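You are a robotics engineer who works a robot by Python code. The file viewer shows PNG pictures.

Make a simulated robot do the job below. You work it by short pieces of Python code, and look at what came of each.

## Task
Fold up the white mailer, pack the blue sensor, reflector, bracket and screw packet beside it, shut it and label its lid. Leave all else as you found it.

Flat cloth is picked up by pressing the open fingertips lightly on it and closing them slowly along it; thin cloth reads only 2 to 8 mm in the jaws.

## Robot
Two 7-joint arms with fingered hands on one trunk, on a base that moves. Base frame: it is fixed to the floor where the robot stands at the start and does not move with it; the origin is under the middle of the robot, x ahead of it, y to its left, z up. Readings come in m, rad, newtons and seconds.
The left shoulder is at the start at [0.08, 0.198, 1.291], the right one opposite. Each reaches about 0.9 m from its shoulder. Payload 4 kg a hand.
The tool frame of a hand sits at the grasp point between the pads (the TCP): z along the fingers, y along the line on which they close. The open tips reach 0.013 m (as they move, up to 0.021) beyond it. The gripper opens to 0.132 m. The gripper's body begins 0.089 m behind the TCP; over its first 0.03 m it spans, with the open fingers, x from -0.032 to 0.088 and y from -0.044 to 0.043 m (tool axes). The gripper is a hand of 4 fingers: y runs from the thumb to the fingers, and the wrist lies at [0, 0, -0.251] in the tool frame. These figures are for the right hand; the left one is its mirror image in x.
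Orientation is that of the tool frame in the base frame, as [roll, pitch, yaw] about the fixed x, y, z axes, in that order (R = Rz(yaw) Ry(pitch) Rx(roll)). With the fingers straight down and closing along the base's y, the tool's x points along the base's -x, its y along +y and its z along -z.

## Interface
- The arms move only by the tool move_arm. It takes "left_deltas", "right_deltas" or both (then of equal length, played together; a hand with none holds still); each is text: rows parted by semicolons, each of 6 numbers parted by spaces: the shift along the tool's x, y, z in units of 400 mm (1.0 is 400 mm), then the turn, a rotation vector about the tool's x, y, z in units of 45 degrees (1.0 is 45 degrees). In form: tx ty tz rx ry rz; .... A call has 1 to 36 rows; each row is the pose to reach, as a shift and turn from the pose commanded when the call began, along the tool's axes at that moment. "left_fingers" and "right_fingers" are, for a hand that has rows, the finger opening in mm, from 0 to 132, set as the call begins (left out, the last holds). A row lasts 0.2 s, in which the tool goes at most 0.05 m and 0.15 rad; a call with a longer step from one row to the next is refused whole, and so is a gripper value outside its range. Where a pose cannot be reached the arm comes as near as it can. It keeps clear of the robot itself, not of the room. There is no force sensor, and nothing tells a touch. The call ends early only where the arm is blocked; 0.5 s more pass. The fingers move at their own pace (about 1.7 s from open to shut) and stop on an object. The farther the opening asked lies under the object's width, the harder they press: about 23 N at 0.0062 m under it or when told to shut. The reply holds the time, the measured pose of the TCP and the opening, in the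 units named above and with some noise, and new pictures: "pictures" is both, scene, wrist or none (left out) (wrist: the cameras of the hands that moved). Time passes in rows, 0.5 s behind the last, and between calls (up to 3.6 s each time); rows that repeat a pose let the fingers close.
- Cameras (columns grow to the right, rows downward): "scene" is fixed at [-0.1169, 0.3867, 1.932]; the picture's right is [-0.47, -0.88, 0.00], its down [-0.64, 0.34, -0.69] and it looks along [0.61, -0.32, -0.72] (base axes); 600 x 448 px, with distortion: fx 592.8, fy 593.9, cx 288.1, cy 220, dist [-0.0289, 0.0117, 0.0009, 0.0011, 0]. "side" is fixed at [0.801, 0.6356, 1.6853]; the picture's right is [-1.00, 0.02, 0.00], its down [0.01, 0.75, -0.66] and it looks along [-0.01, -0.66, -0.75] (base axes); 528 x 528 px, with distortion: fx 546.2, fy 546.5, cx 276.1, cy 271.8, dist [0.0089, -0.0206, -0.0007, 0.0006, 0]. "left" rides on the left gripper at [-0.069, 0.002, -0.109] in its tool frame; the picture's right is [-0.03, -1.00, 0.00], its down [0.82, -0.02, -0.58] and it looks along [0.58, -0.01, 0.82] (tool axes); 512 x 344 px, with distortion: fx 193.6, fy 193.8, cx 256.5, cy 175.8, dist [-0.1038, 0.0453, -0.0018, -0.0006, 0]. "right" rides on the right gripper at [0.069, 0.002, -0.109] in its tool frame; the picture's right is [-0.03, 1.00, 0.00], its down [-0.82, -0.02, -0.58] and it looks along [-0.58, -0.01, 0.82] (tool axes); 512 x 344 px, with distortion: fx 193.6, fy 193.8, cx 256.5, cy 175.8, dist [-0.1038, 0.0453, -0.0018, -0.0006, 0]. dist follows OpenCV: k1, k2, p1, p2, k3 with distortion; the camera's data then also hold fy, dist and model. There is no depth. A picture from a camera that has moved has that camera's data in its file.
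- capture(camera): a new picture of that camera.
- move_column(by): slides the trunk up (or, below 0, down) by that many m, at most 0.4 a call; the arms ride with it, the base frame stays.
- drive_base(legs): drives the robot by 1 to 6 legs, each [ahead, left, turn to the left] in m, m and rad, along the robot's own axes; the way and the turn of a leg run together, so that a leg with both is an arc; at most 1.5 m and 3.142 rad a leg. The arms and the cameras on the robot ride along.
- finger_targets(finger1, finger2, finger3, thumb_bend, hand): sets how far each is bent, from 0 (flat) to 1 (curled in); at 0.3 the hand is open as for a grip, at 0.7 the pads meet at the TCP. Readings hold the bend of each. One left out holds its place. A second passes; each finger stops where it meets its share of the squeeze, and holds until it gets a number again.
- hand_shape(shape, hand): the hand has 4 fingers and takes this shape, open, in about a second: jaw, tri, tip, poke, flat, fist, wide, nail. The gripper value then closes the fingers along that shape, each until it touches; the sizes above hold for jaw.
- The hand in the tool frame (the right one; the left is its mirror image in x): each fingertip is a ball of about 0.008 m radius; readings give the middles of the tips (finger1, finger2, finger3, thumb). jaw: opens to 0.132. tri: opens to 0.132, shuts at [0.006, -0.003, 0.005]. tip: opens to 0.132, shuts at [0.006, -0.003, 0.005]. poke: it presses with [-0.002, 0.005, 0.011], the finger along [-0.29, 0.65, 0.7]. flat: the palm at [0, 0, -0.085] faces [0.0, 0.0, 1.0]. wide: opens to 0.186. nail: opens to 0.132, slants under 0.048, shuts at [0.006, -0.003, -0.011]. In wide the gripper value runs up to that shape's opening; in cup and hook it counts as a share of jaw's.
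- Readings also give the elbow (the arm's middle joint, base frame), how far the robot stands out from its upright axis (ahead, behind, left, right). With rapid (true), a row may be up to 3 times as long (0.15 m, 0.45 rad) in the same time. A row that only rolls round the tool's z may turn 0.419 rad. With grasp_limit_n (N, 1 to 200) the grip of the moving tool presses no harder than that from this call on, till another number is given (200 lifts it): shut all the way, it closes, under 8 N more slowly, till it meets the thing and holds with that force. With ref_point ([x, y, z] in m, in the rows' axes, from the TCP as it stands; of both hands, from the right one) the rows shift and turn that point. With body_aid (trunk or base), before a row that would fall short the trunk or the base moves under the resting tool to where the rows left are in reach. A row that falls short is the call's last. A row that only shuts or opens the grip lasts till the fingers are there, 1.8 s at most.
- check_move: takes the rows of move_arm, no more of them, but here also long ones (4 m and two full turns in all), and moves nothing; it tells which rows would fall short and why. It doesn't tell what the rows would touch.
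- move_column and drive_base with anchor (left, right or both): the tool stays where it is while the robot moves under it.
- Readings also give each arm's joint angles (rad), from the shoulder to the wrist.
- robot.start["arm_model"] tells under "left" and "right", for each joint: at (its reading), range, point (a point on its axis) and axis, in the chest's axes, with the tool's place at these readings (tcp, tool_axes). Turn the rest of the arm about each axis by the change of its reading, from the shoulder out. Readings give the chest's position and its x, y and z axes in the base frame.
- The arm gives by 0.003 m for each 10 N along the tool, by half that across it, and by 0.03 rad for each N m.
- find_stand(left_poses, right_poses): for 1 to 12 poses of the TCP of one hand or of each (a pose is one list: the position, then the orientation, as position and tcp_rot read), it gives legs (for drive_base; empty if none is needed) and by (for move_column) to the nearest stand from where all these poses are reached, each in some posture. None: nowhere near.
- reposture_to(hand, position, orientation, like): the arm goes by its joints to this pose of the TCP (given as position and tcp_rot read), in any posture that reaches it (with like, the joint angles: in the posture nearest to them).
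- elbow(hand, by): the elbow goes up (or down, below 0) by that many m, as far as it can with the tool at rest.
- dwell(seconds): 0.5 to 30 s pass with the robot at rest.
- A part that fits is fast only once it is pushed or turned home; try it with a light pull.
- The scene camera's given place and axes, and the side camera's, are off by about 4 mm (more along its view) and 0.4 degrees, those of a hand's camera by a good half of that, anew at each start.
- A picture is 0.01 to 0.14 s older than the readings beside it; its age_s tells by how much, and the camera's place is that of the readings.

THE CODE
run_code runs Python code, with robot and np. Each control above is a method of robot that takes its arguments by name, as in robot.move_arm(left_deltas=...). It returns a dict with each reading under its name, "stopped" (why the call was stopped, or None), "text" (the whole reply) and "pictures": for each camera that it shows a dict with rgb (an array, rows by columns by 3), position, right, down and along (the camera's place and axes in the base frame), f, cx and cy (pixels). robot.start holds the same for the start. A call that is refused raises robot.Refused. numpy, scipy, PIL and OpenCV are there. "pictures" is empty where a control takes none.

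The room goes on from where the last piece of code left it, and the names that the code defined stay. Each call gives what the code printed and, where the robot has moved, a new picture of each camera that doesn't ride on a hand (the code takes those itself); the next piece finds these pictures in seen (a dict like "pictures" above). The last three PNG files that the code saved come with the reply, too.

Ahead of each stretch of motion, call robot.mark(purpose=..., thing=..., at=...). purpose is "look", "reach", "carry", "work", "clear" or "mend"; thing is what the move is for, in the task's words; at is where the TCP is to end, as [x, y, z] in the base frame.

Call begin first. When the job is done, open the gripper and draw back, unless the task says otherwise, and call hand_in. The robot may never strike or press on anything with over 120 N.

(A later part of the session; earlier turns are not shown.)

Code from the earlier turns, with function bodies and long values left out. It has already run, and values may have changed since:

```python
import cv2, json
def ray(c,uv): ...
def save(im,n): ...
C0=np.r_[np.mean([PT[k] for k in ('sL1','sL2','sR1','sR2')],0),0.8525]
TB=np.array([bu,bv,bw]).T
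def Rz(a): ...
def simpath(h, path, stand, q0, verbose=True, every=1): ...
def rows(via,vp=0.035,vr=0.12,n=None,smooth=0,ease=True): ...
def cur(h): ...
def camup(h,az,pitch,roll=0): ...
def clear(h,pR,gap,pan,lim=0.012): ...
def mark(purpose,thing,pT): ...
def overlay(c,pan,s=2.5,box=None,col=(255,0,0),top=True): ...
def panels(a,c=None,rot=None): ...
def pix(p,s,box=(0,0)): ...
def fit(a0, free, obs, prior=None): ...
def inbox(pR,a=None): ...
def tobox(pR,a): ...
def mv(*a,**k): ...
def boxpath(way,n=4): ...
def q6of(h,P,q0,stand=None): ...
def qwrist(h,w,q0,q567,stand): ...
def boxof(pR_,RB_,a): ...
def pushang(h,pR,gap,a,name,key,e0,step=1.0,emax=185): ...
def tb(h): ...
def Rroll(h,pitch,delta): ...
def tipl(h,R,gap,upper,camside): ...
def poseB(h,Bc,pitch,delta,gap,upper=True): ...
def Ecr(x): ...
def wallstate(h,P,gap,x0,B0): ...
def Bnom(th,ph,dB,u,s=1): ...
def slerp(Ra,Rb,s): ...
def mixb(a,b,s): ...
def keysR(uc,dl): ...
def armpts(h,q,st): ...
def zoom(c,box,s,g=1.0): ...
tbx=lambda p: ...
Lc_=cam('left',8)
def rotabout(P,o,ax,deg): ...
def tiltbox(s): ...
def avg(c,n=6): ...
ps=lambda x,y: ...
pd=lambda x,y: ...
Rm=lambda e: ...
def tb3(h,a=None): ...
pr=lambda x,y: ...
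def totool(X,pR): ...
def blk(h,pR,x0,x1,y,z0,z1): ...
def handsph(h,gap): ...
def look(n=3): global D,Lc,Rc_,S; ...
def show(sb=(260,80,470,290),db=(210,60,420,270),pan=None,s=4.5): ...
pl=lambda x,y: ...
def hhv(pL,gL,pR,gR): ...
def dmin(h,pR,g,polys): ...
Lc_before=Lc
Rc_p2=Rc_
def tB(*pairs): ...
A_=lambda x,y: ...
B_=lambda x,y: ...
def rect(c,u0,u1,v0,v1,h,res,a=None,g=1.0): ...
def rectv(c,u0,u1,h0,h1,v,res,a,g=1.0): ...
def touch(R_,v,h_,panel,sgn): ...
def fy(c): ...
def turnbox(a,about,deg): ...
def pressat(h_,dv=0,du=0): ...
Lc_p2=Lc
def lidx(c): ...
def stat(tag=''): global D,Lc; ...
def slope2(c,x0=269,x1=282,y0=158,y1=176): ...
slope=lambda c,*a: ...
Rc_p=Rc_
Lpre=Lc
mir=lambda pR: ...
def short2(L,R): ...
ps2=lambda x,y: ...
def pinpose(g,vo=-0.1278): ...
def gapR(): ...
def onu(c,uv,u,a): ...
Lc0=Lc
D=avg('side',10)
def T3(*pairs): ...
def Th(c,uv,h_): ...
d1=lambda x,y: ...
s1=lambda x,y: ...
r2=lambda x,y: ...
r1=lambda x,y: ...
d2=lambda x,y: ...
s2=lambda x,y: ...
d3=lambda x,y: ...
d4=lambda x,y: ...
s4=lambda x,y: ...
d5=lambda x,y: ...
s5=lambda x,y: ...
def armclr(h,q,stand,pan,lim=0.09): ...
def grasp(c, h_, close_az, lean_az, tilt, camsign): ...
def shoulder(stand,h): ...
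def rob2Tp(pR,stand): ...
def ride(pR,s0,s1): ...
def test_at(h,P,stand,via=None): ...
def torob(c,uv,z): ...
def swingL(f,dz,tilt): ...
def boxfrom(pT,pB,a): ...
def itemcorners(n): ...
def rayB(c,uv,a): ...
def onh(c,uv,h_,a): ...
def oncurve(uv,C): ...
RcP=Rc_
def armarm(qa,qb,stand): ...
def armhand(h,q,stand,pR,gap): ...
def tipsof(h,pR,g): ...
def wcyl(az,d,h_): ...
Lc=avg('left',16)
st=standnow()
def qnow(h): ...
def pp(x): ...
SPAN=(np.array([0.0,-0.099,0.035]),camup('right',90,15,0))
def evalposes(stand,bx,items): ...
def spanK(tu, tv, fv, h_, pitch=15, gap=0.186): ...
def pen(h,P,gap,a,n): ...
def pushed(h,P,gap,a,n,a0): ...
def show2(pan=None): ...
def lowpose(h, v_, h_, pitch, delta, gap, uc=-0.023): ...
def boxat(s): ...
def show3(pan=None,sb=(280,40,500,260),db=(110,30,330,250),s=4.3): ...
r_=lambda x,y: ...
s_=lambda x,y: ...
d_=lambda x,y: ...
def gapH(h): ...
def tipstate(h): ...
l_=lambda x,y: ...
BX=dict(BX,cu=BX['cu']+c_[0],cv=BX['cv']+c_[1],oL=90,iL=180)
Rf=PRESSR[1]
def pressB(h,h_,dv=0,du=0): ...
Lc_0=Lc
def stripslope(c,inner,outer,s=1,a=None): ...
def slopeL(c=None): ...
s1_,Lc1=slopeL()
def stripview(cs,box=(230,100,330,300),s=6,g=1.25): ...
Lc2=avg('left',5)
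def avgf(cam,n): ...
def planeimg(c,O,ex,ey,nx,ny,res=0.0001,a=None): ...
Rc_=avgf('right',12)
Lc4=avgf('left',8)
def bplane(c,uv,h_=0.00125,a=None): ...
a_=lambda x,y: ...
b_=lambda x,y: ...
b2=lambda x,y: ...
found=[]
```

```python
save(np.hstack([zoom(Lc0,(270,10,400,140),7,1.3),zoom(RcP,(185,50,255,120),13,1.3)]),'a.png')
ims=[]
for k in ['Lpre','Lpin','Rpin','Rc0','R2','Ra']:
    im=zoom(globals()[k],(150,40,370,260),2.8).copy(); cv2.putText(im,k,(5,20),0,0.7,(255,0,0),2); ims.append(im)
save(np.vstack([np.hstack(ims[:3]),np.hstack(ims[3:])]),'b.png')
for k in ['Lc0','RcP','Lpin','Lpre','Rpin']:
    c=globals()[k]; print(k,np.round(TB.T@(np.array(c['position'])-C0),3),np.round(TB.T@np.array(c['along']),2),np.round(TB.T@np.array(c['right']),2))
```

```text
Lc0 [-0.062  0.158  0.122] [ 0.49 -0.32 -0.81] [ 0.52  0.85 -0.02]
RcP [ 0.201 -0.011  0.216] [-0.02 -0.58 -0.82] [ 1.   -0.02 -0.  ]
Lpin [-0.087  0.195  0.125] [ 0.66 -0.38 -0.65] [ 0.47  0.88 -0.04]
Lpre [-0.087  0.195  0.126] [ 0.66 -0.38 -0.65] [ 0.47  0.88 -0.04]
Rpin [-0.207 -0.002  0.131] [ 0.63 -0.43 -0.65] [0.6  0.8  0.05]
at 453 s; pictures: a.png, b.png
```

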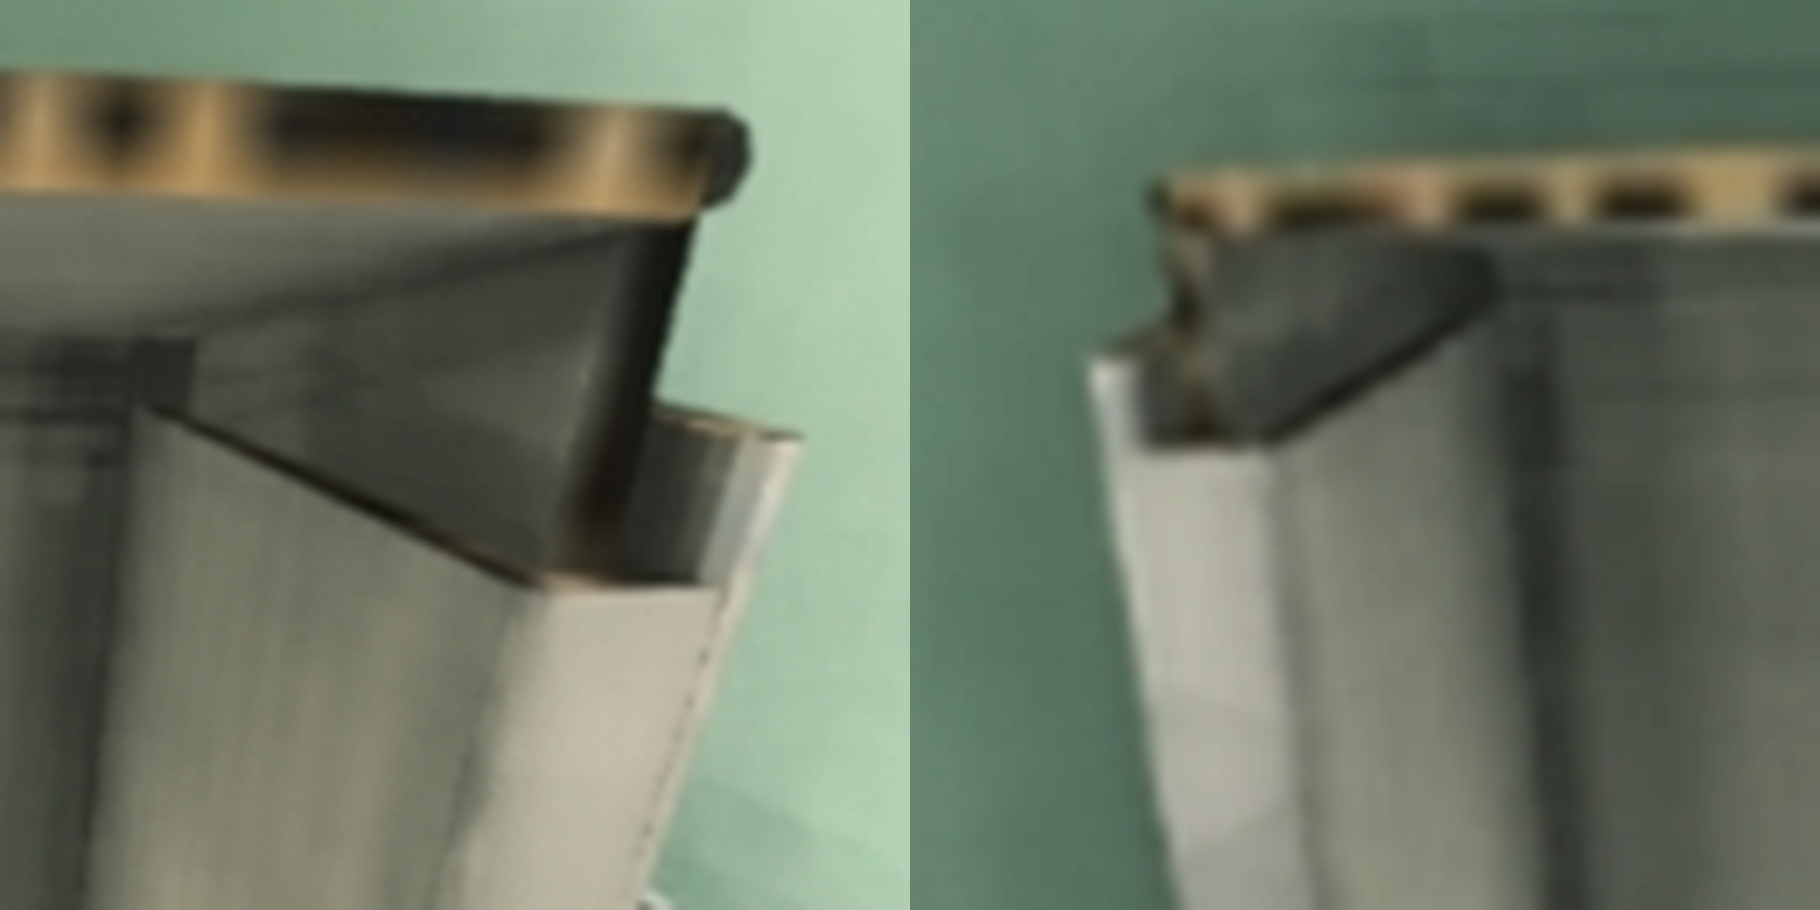

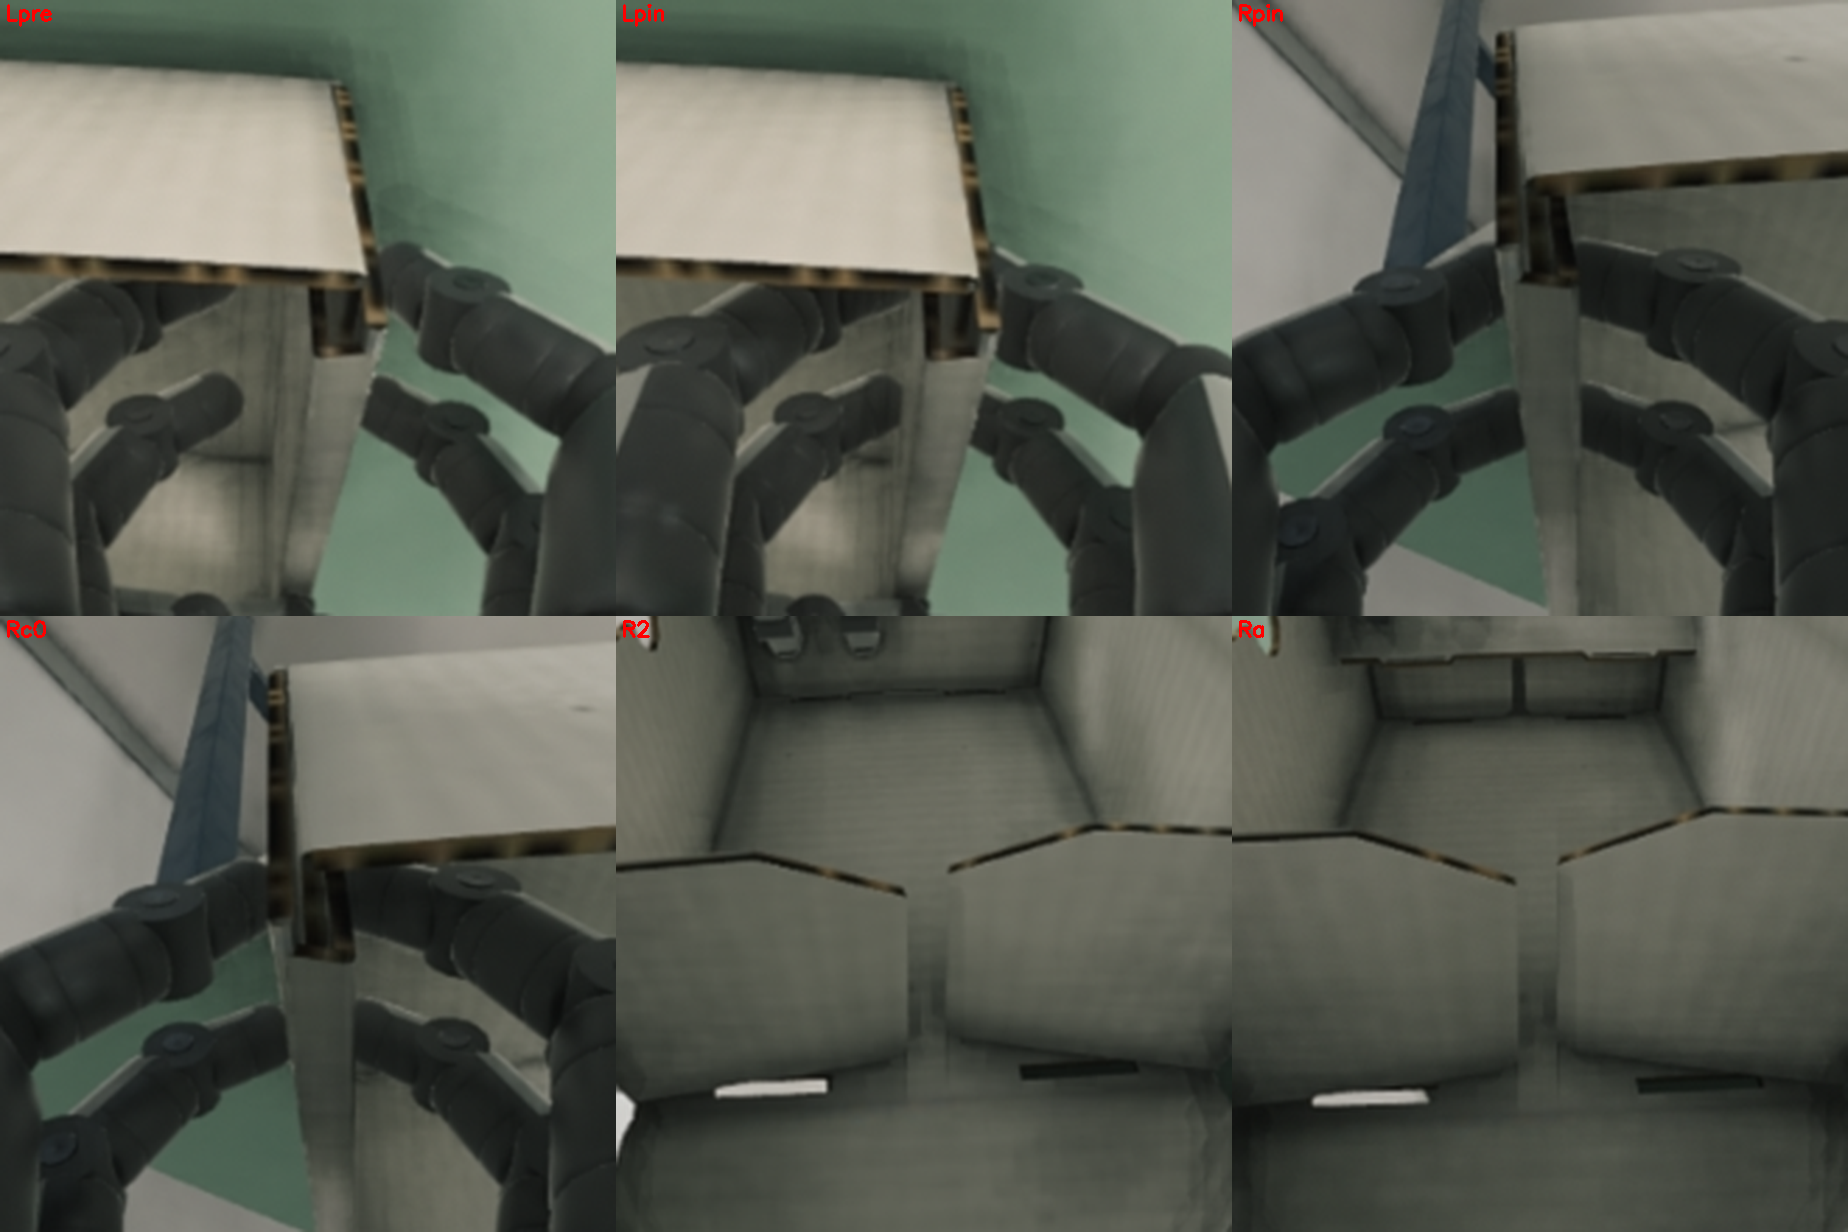

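```python
ims=[]
for k in ['Lpre','Lpin','Lc','Lc1','Lc2']:
    im=zoom(globals()[k],(238,50,296,215),6.6,1.6).copy(); cv2.putText(im,k,(5,20),0,0.7,(255,0,0),2); ims.append(im)
save(np.hstack(ims),'a.png')
ims=[]
for k in ['Lpre','Lpin','Lc','Lc1','Lc2']:
    g=globals()[k]['rgb'][150:270,240:275].astype(float).mean(2); g=np.clip((g-45)/70,0,1)*255
    im=cv2.resize(g.astype(np.uint8),None,fx=10,fy=8,interpolation=cv2.INTER_CUBIC); ims.append(im)
save(np.hstack(ims),'b.png')
```

```text
at 453 s; pictures: a.png, b.png
```

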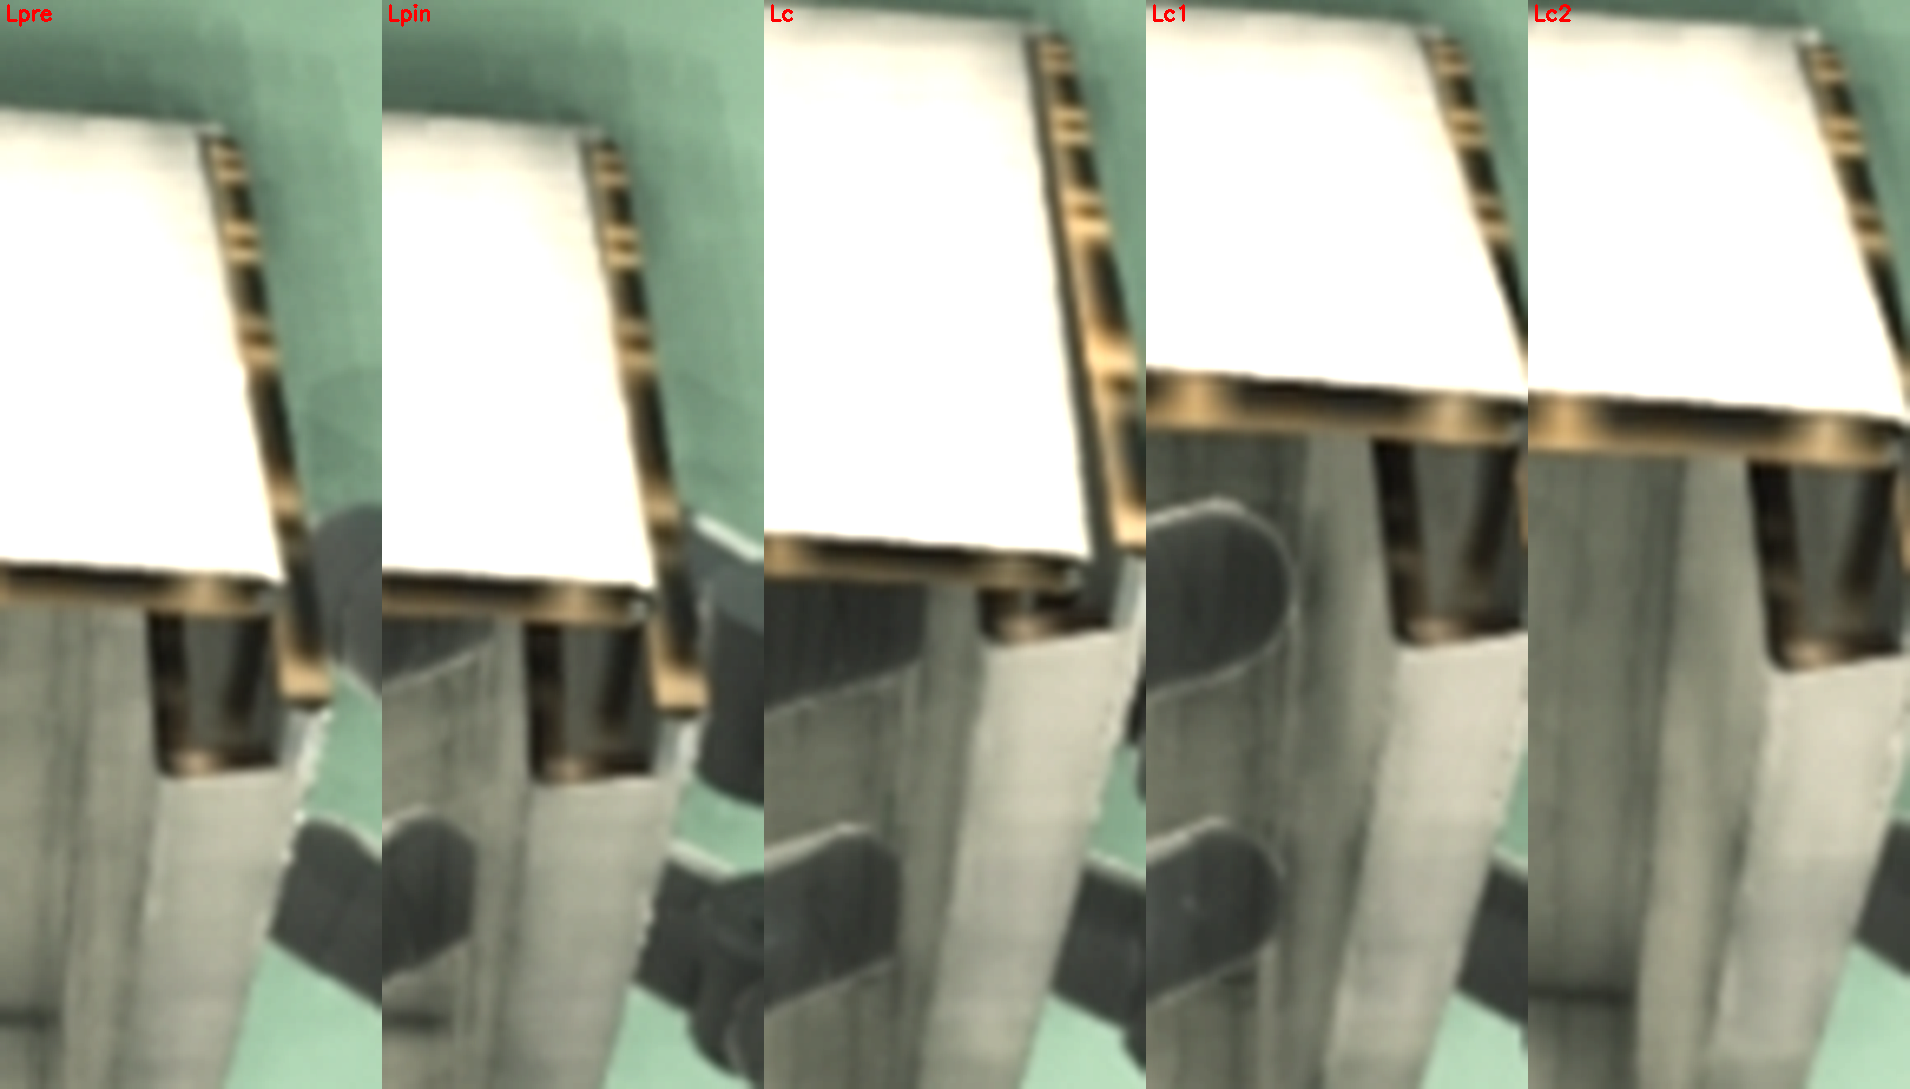

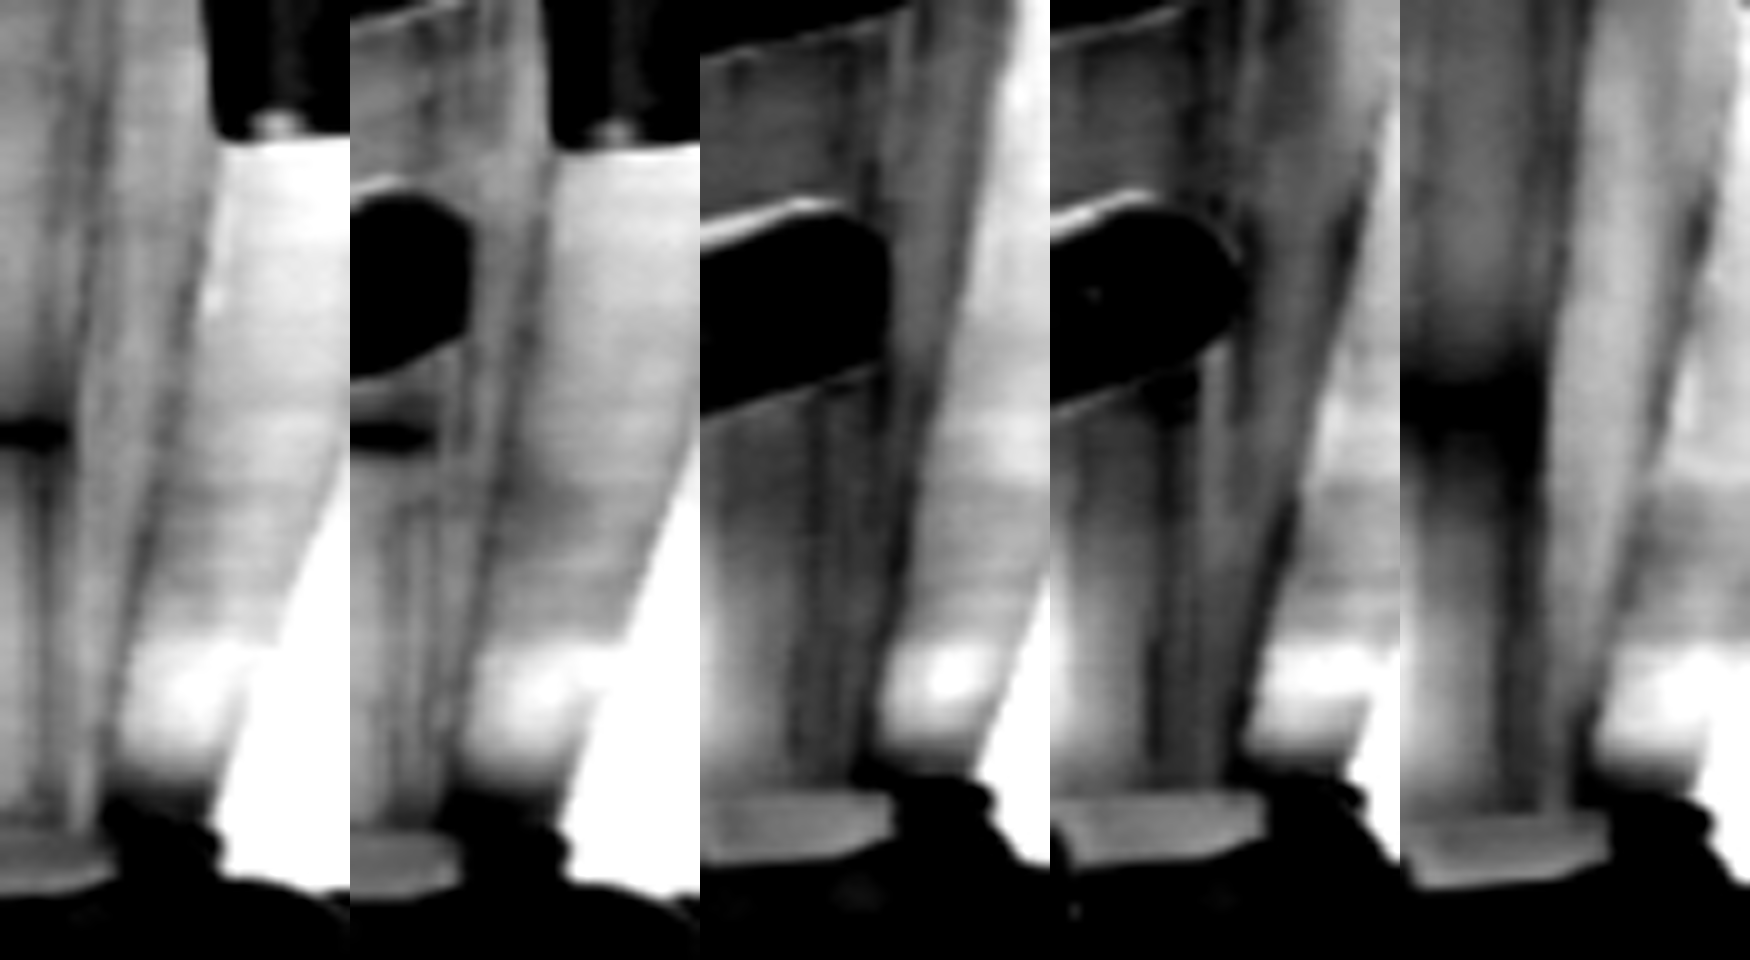

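```python
I0=dict(cu=0,cv=0,rot=0)
def foot(c,off,corner,pts,hf=0.003):
    f=lambda x,y:pix((x-off,y),6.6,(238,50))
    # F bottom edge by intensity
    g=c['rgb'].astype(float); s=g[...,0]-g[...,1]; E=[]
    cx,cy=f(*corner)
    for x in range(int(cx)-130,int(cx)-12,4):
        col=s[20:90,x]; th=(col[:5].mean()+2)/2; k=np.argmax(col>th); E.append((x,20+k-1+(th-col[k-1])/(col[k]-col[k-1])))
    P=np.array([bplane(c,np.array(e),0.0,I0)[:2] for e in E]); d=np.linalg.svd(P-P.mean(0))[2][0]; d*=np.sign(d@(P[-1]-P[0])); n=np.array([d[1],-d[0]])
    o=bplane(c,f(*corner),0.0,I0)[:2]
    return [(round(float((bplane(c,f(*p),hf,I0)[:2]-o)@n-0.0775),3),round(float((bplane(c,f(*p),hf,I0)[:2]-o)@d*1000),1)) for p in pts]
print('Lpre',foot(Lpre,0,(235,140),[(90,640),(75,850),(63,1000)]))
print('Lc2',foot(Lc2,1528,(1837,47),[(1686,480),(1660,740),(1637,980)]))
print('Lc',foot(Lc,764,(1067,36),[(927,600),(905,790)]))
print('Lc1',foot(Lc1,1146,(1458,40),[(1308,460),(1262,990)]))
a_=lambda x,y:pix((x,y),9,(200,40))
t=lambda x,y:tuple((a_(x,y)+0.5-np.array([238,50]))*6.6-0.5)
print('slot now',foot(Lc4,0,t(912,200),[t(668,705),t(716,705)],0.00125))
```

```text
Lpre [(-0.017, -11.0), (0.024, -11.6), (0.065, -12.5)]
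Lc2 [(-0.033, -10.5), (0.009, -11.3), (0.067, -12.1)]
Lc [(-0.014, -7.9), (0.021, -8.3)]
Lc1 [(-0.034, -10.4), (0.072, -10.5)]
slot now [(-0.038, -10.9), (-0.038, -7.0)]
at 453 s; pictures: none, as the robot has not moved
```

```python
mark('mend','white mailer: hold front and back walls upright',inbox(SPAN)[0])
cl=cur('left'); Lt=(cl[0]+Rz(BX['rot'])@[0,0.006,0.0],cl[1])
PA=rows([cur('right'),inbox((np.array([0.031,0.080,0.128]),Rf)),inbox((np.array([0.016,0.043,0.148]),Rf)),inbox((np.array([-0.016,0.0,0.160]),Rf))],vp=0.028,smooth=1)
r=mv(R=PA)
r=mv(L=rows([cl,Lt],n=4),lf=0,grasp_limit_n=12); print(tipstate('left'),r['left_bend'])
look(3); pan=panels(dict(BX,oR=60,iR=105,B=84,F=84,lid=-1)); show3(pan)
```

```text
TEXT ["right joints allow a turn about the tool's z of: [3.316, -3.142]"]
rows 7 clock 454.8
right T [ 0.1594 -0.0558  0.1615] err mm [-2.9 -0.2  1.5] deg [ 0.   0.1 -0.1] open 0.0001 q [-0.25, 0.054, 0.763, 1.497, 1.389, -2.178, 0.106]
TEXT ["left joints allow a turn about the tool's z of: [2.269, -4.189]"]
rows 4 clock 456.6
left T [0.223  0.0374 0.036 ] err mm [-0.7 -1.3  0.1] deg [ 0.  -0.1  0. ] open 0.0302 q [0.005, -0.103, 1.011, 1.141, 0.918, -2.283, -0.929]
(array([-0.02  ,  0.1298,  0.0326]), array([-0.0183,  0.0908,  0.0332]), np.float64(0.0229)) [0.63, 0.64, 0.65, 0.61]
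at 457 s; pictures: scene, side, a.png, b.png
```

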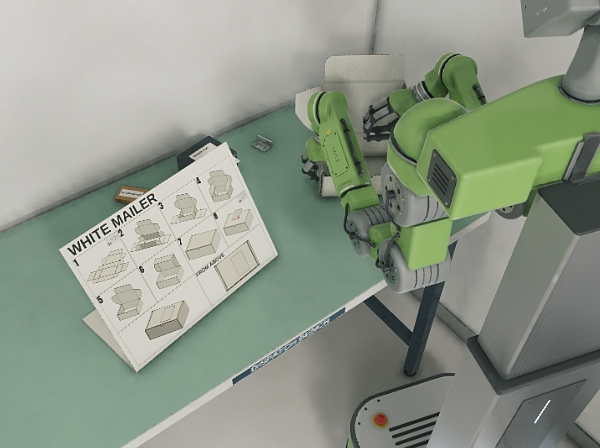

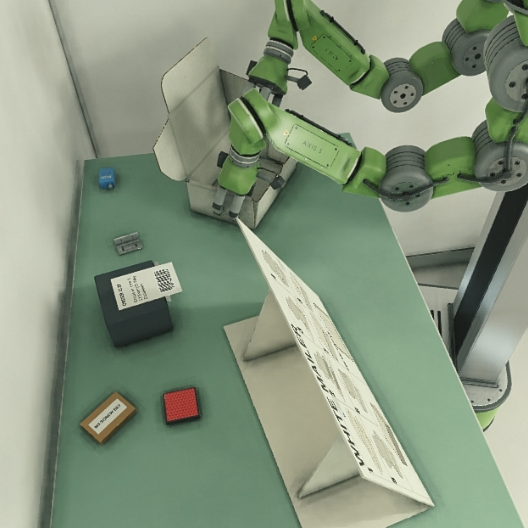

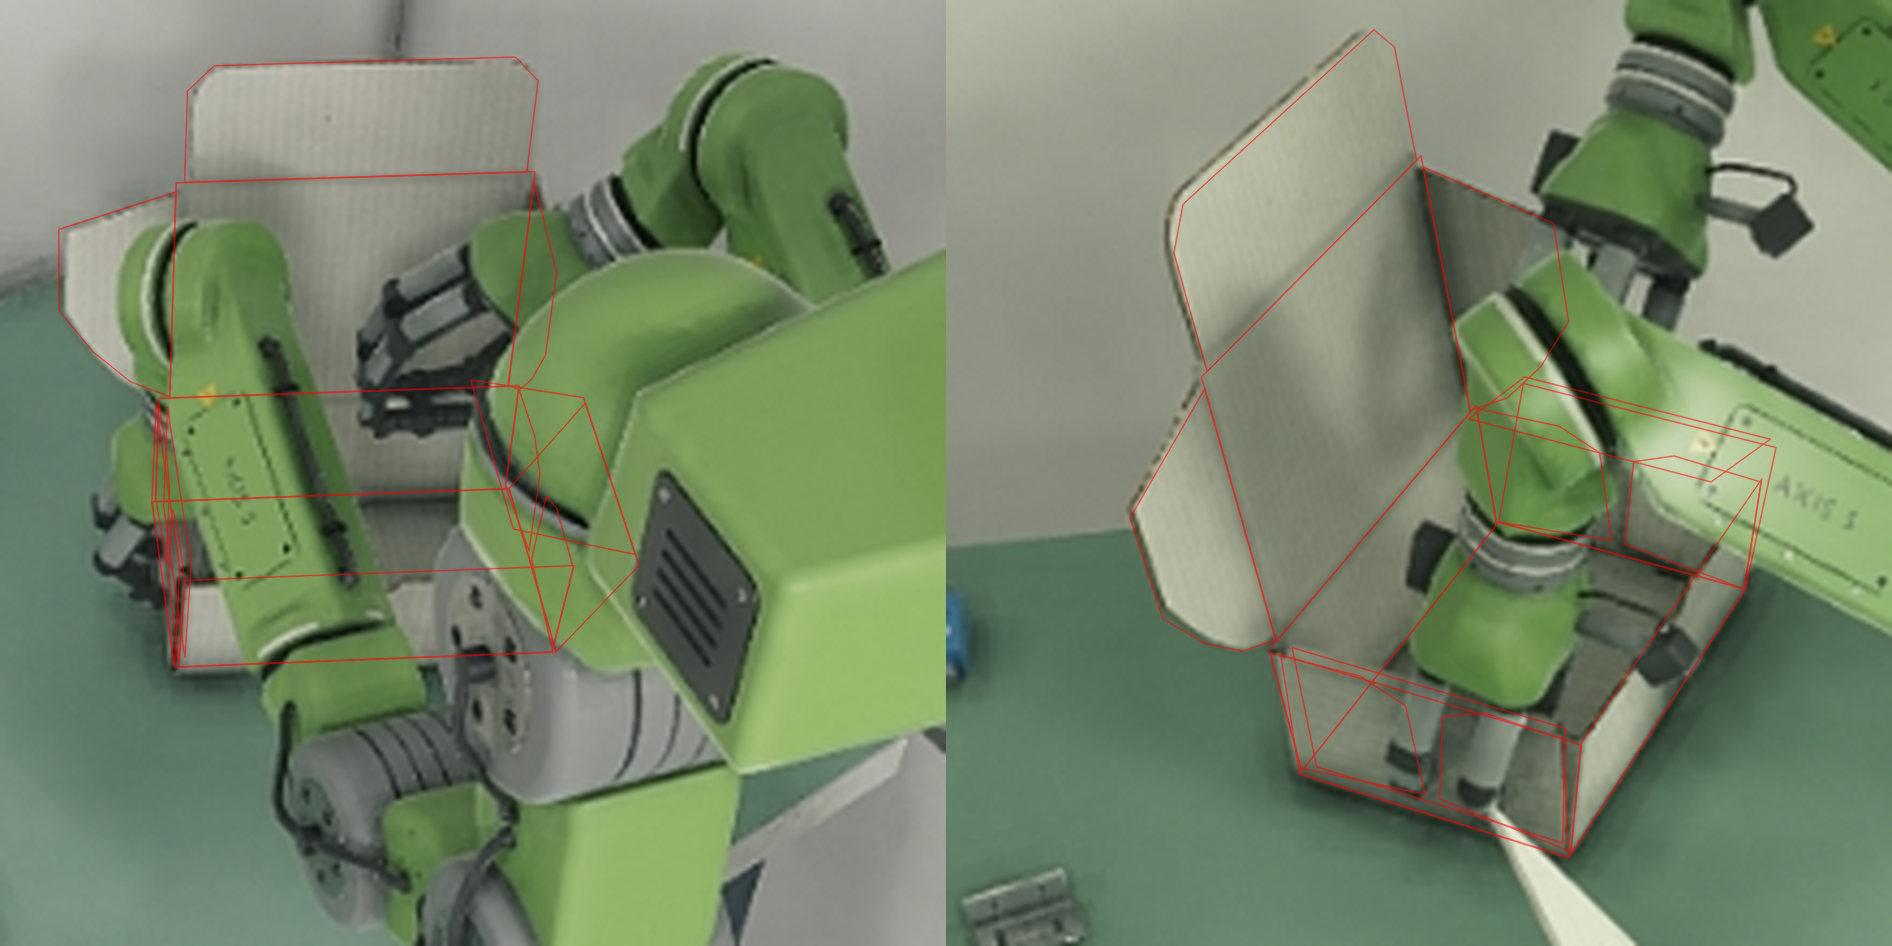

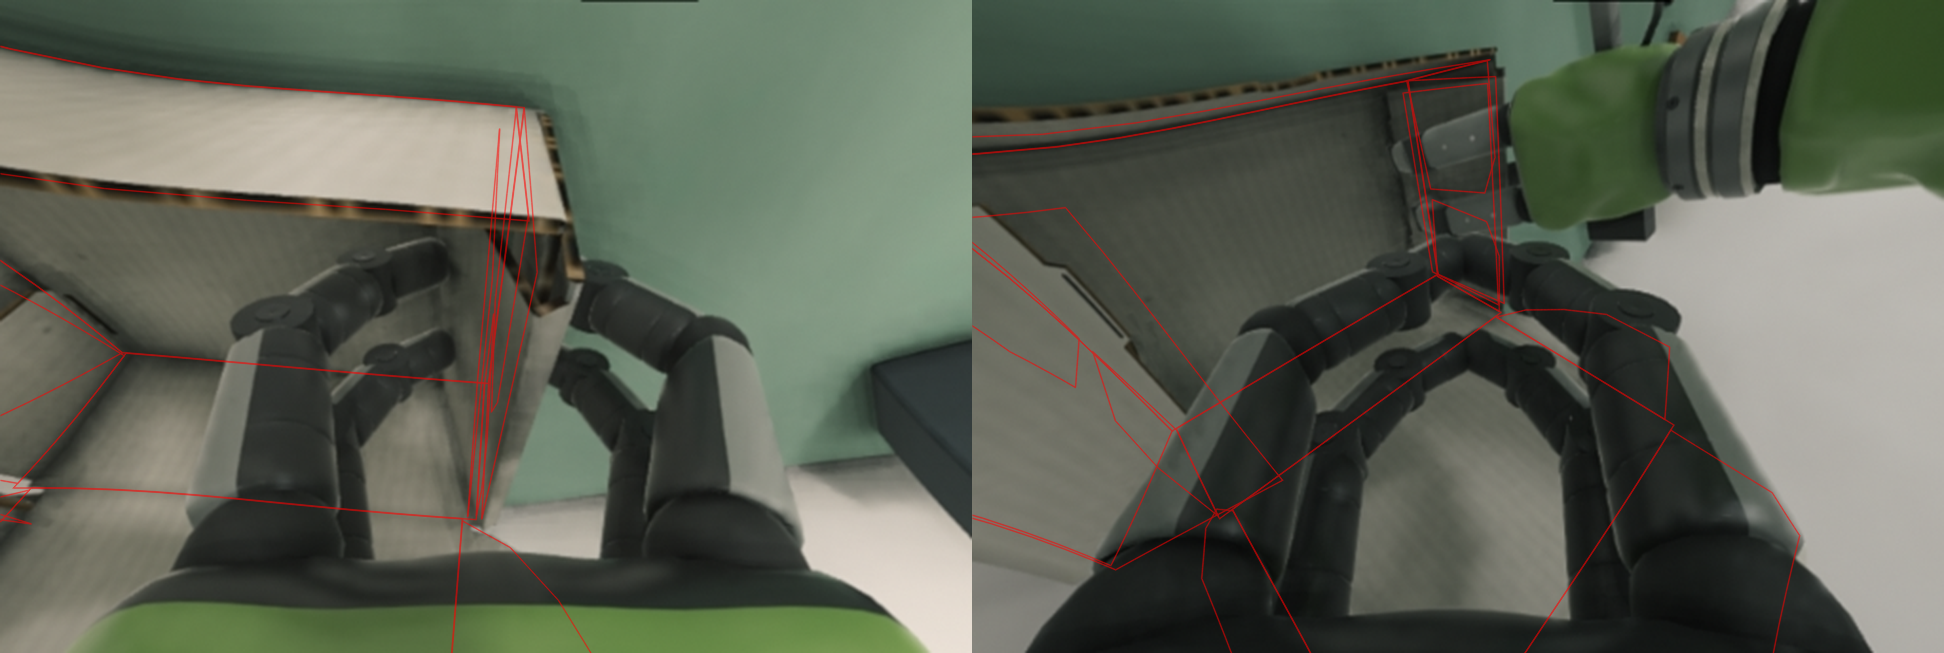

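```python
look(3)
save(overlay(Lc,panels(dict(BX,B=84,F=84)),3.6),'a.png'); save(np.hstack([zoom(D,(200,130,300,230),9,1.2),zoom(Rc_,(250,0,400,150),6,1.3)]),'b.png')
```

```text
at 460 s; pictures: a.png, b.png
```

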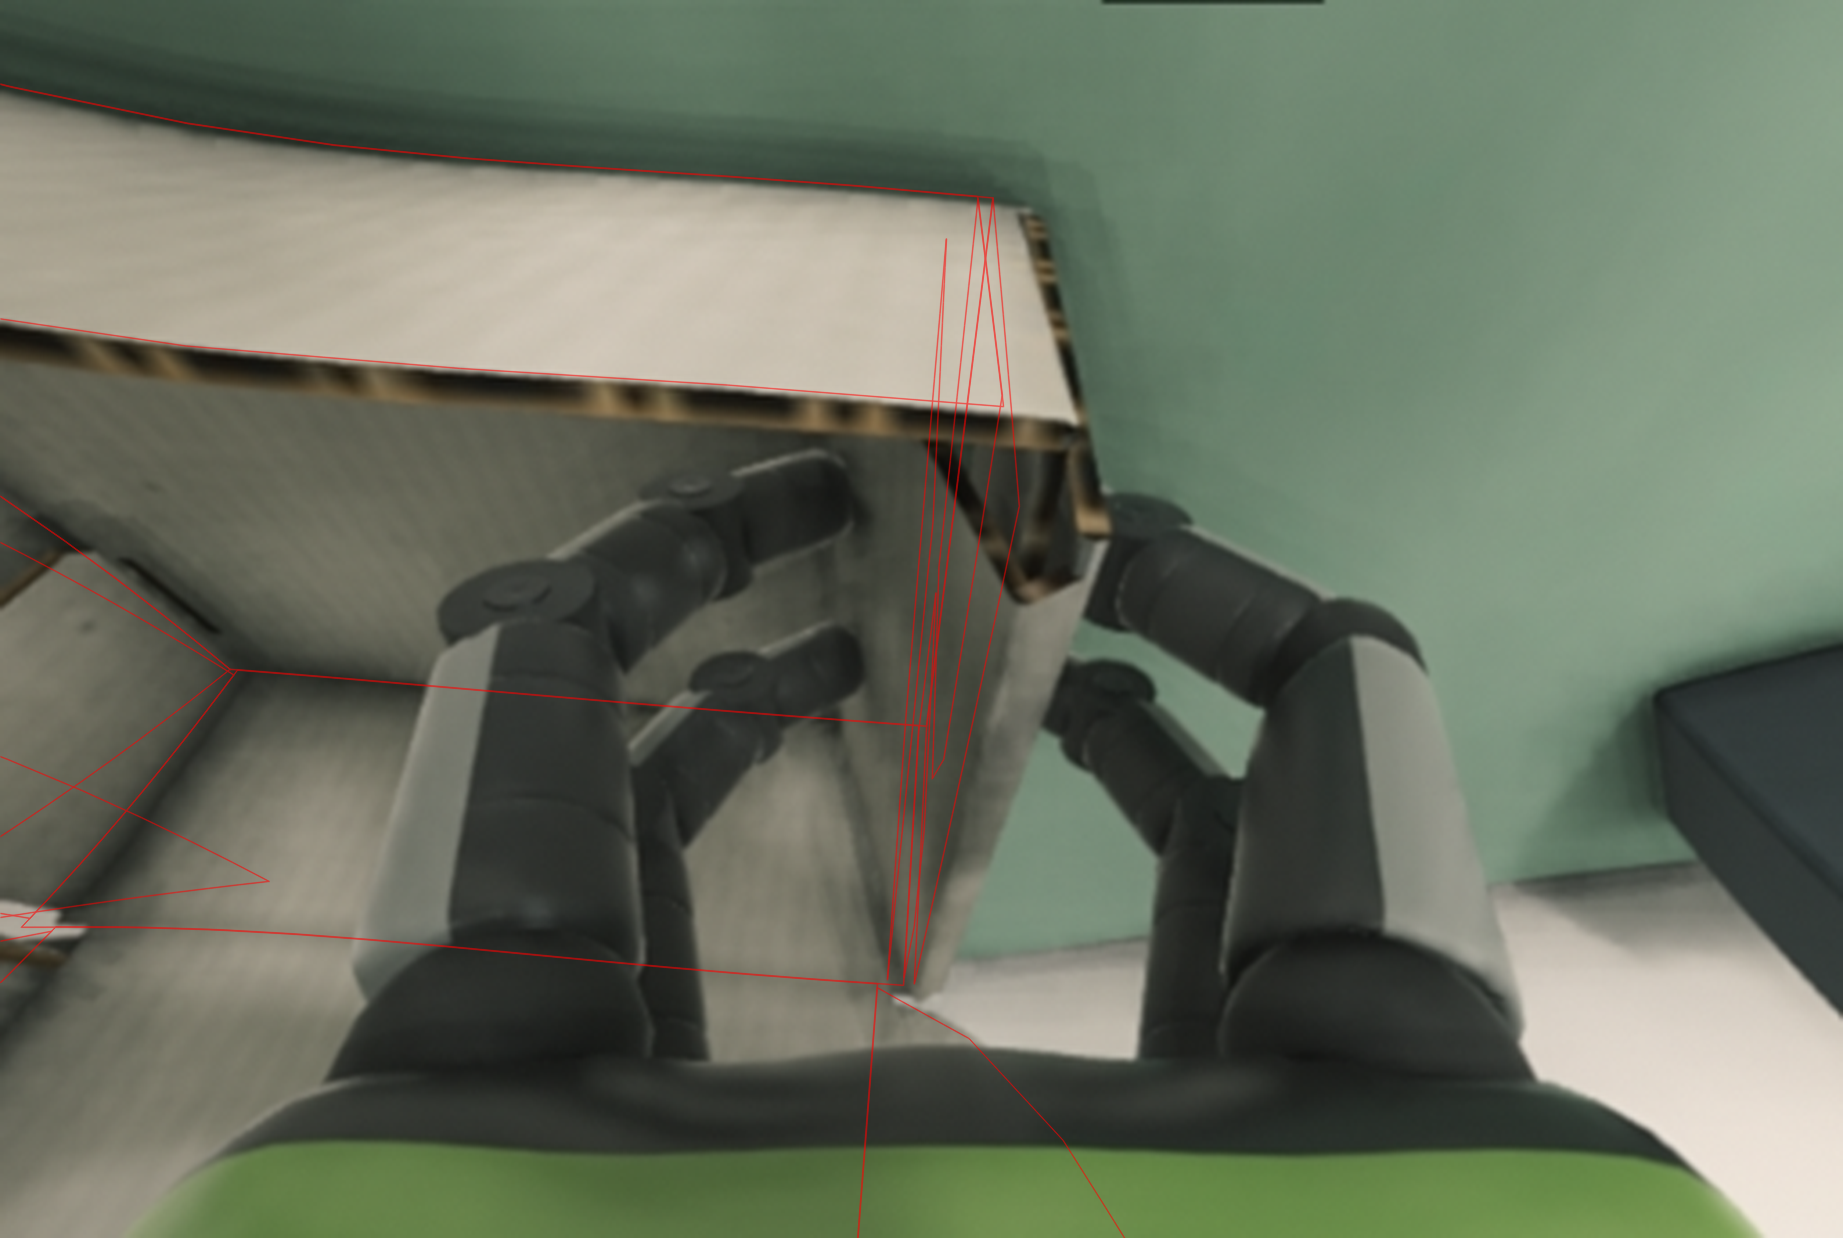

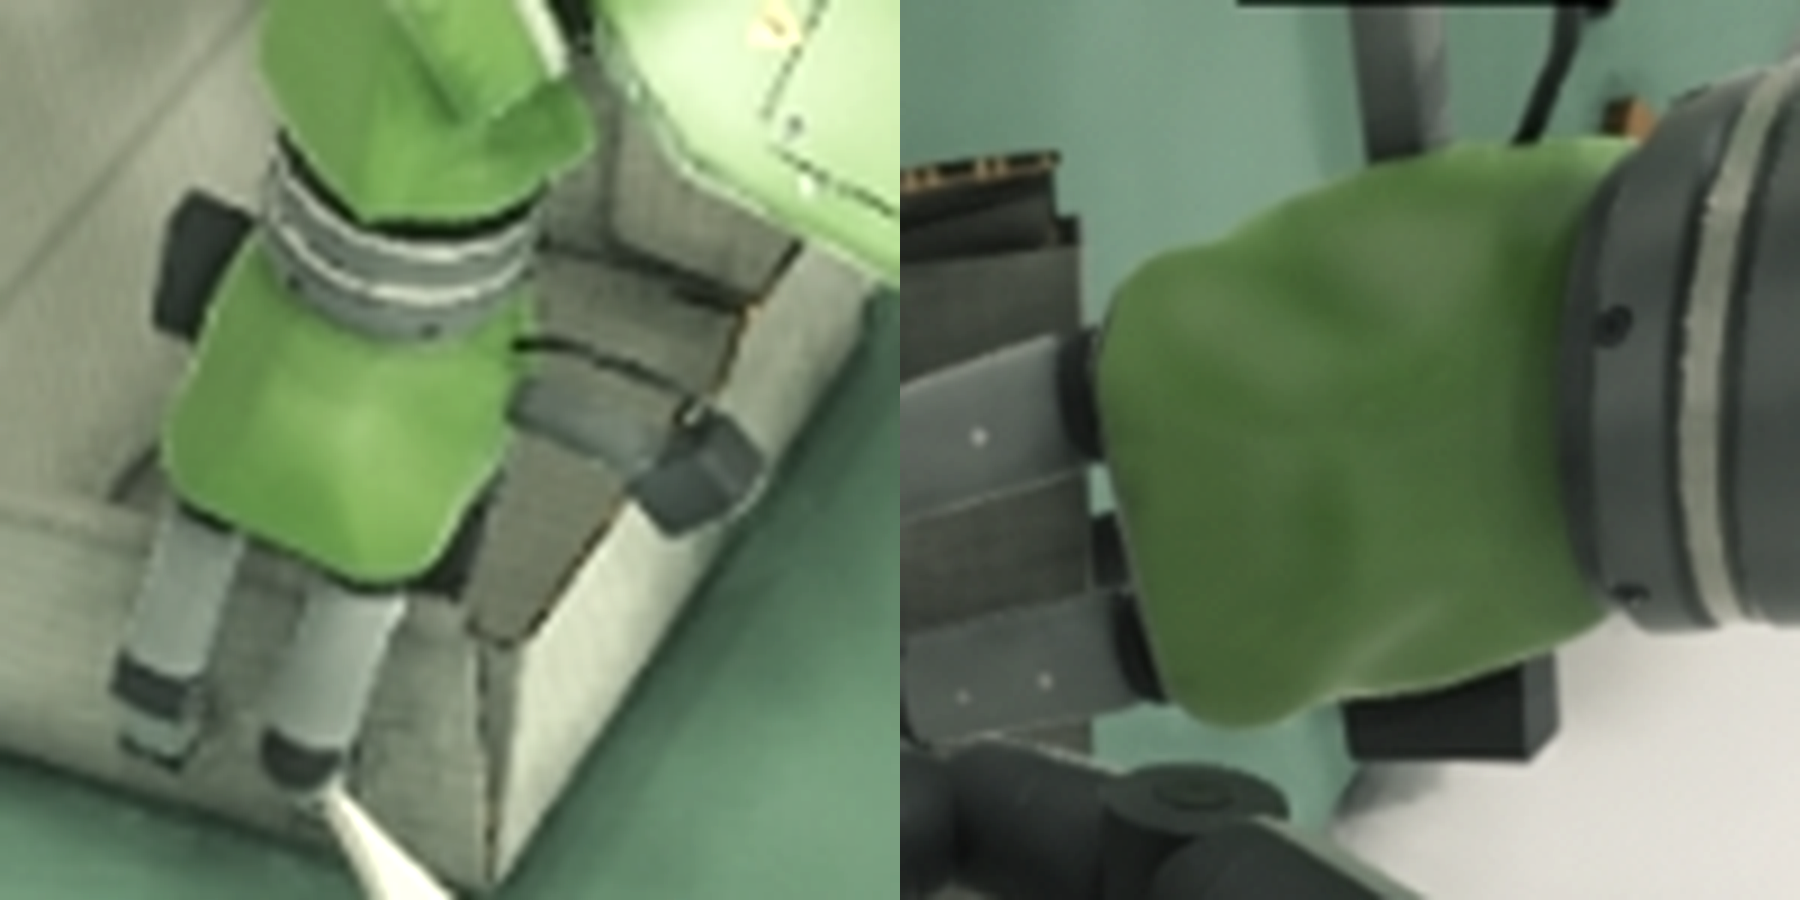

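```python
l_=lambda x,y:pix((x,y),3.6)
obs=[(Lc,l_(1075,425),'F',(-0.156,0.1155,-0.00125)),(Lc,l_(1019,212),'F',(-0.078,0.1155,-0.00125)),(Lc,l_(100,336),'F',(-0.156,0.1,-0.00125),(-0.156,-0.1,-0.00125)),(Lc,l_(400,158),'F',(-0.078,0.1,-0.00125),(-0.078,-0.1,-0.00125)),
(Lc,l_(1110,535),'oL',(-0.0775,0.197,-0.00125)),(Lc,l_(232,670),'base',(0.0763,-0.1137,0.001)),(Lc,l_(905,997),'B',(0.156,0.113))]
a=fit(dict(BX,B=84,F=84),['cu','cv','rot','F','oL','B'],obs); print(Rz(-BX['rot'])@[a['cu']-BX['cu'],a['cv']-BX['cv'],0]); 
BX=dict(a,B=84,lid=-1,oR=52,iR=100,iL=168)
SP1=(np.array([0.0,-0.110,0.042]),camup('right',90,15,0))
Va=camup('right',84,34,0)
V2=[tobox(cur('right'),BX),(np.array([-0.05,-0.055,0.170]),slerp(Va,Rf,0.95)),(np.array([-0.075,-0.120,0.172]),slerp(Va,Rf,0.7)),(np.array([-0.075,-0.160,0.165]),slerp(Va,Rf,0.3)),(np.array([-0.03,-0.166,0.148]),Va),(np.array([0.0,-0.160,0.120]),camup('right',87,30,0)),(np.array([0.0,-0.153,0.098]),camup('right',89,27,0))]
P2=rows([inbox(x) for x in V2],vp=0.028,vr=0.13,smooth=1)
pan=panels(BX); qR=qnow('right'); qL=qnow('left'); Lh=cur('left')
for i,P in enumerate(P2):
    qR,e=simpath('right',[P],st,qR,False); g=min(0.186,i*0.02)
    print(i,np.round(tobox(P,BX)[0],3),'e%.3f'%e,np.round(qR[5],2),clear('right',P,g,pan,0.014),armclr('right',qR,st,pan,0.09),'hh %.3f'%hhv(Lh,0.02,P,g),armhand('left',qL,st,P,g))
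for P in [(np.array([0.0,-0.143,0.075]),camup('right',90,22,0)),(np.array([0.0,-0.128,0.052]),camup('right',90,17,0)),SP1]:
    qR,e=simpath('right',[inbox(P)],st,qR,False); print(pushed('right',P,0.186,dict(BX,cu=0,cv=0,rot=0),'oR',52),armclr('right',qR,st,{},0.1),clear('right',inbox(P),0.186,pan,0.008))
```

```text
{'cu': (0.1784, 0.0008), 'cv': (-0.0619, 0.0008), 'rot': (-36.5825, 0.3458), 'F': (83.6675, 0.8996), 'oL': (88.8637, 1.1376), 'B': (78.9018, 20.9762)} rms 0.51 max 1.20
[0.0008 0.0041 0.    ]
0 [-0.024 -0.016  0.162] e0.000 -2.19 [] {} hh 0.064 0.116
1 [-0.039 -0.038  0.167] e0.000 -2.24 [] {} hh 0.080 0.128
2 [-0.052 -0.061  0.17 ] e0.000 -2.29 [] {} hh 0.096 0.139
3 [-0.06  -0.081  0.171] e0.000 -2.32 [] {} hh 0.108 0.151
4 [-0.068 -0.102  0.171] e0.000 -2.35 [] {} hh 0.121 0.166
5 [-0.075 -0.121  0.172] e0.000 -2.38 [] {} hh 0.135 0.18
6 [-0.075 -0.129  0.17 ] e0.000 -2.38 [] {} hh 0.142 0.187
7 [-0.075 -0.137  0.169] e0.000 -2.37 [] {} hh 0.153 0.198
8 [-0.075 -0.145  0.168] e0.000 -2.37 [] {} hh 0.169 0.214
9 [-0.075 -0.153  0.166] e0.000 -2.37 [] {} hh 0.190 0.235
10 [-0.073 -0.16   0.164] e0.000 -2.36 [] {} hh 0.209 0.248
11 [-0.061 -0.162  0.16 ] e0.000 -2.33 [] {} hh 0.222 0.244
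12 [-0.049 -0.163  0.155] e0.000 -2.3 [] {} hh 0.234 0.241
13 [-0.037 -0.165  0.151] e0.000 -2.26 [] {} hh 0.225 0.239
14 [-0.021 -0.164  0.14 ] e0.000 -2.22 [] {} hh 0.217 0.243
15 [-0.002 -0.16   0.121] e0.000 -2.16 [] {} hh 0.214 0.255
16 [-0.    -0.155  0.106] e0.000 -2.12 [] {'wall': 0.088} hh 0.213 0.26
17 [-0.    -0.153  0.098] e0.000 -2.11 [] {'wall': 0.087} hh 0.211 0.262
(52, [-0.086, -0.183, 0.072], np.float64(9.4)) {'wall': 0.085} []
(52, [0.086, -0.167, 0.045], np.float64(3.1)) {'wall': 0.092} ['oR/fing 3', 'iR/fing 0']
(77.5, [0.086, -0.14, 0.069], np.float64(-0.2)) {} ['F/dist 7', 'B/dist 7', 'eFR/dist 7', 'eBR/dist 7', 'oR/fing -3', 'iR/fing -11']
at 460 s; pictures: none, as the robot has not moved
```

```python
V2=V2[:-1]+[(np.array([0.0,-0.152,0.090]),camup('right',89,26,0))]
P2=rows([cur('right')]+[inbox(x) for x in V2[1:]],vp=0.028,vr=0.13,smooth=1)
r=mv(R=P2,rf=186); print(tipstate('left'))
look(3); save(overlay(Rc_,panels(BX),3.4),'a.png')
```

```text
TEXT ["right joints allow a turn about the tool's z of: [2.269, -4.189]"]
rows 18 clock 467.3
right T [ 0.0868 -0.1852  0.0912] err mm [-1.  -1.2  1.2] deg [-0.1 -0.2 -0.1] open 0.1852 q [0.255, -0.3, 0.913, 1.286, 1.817, -2.054, 1.002]
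(array([-0.0235,  0.1258,  0.0315]), array([-0.0207,  0.0876,  0.0326]), np.float64(0.0222))
at 467 s; pictures: scene, side, a.png
```

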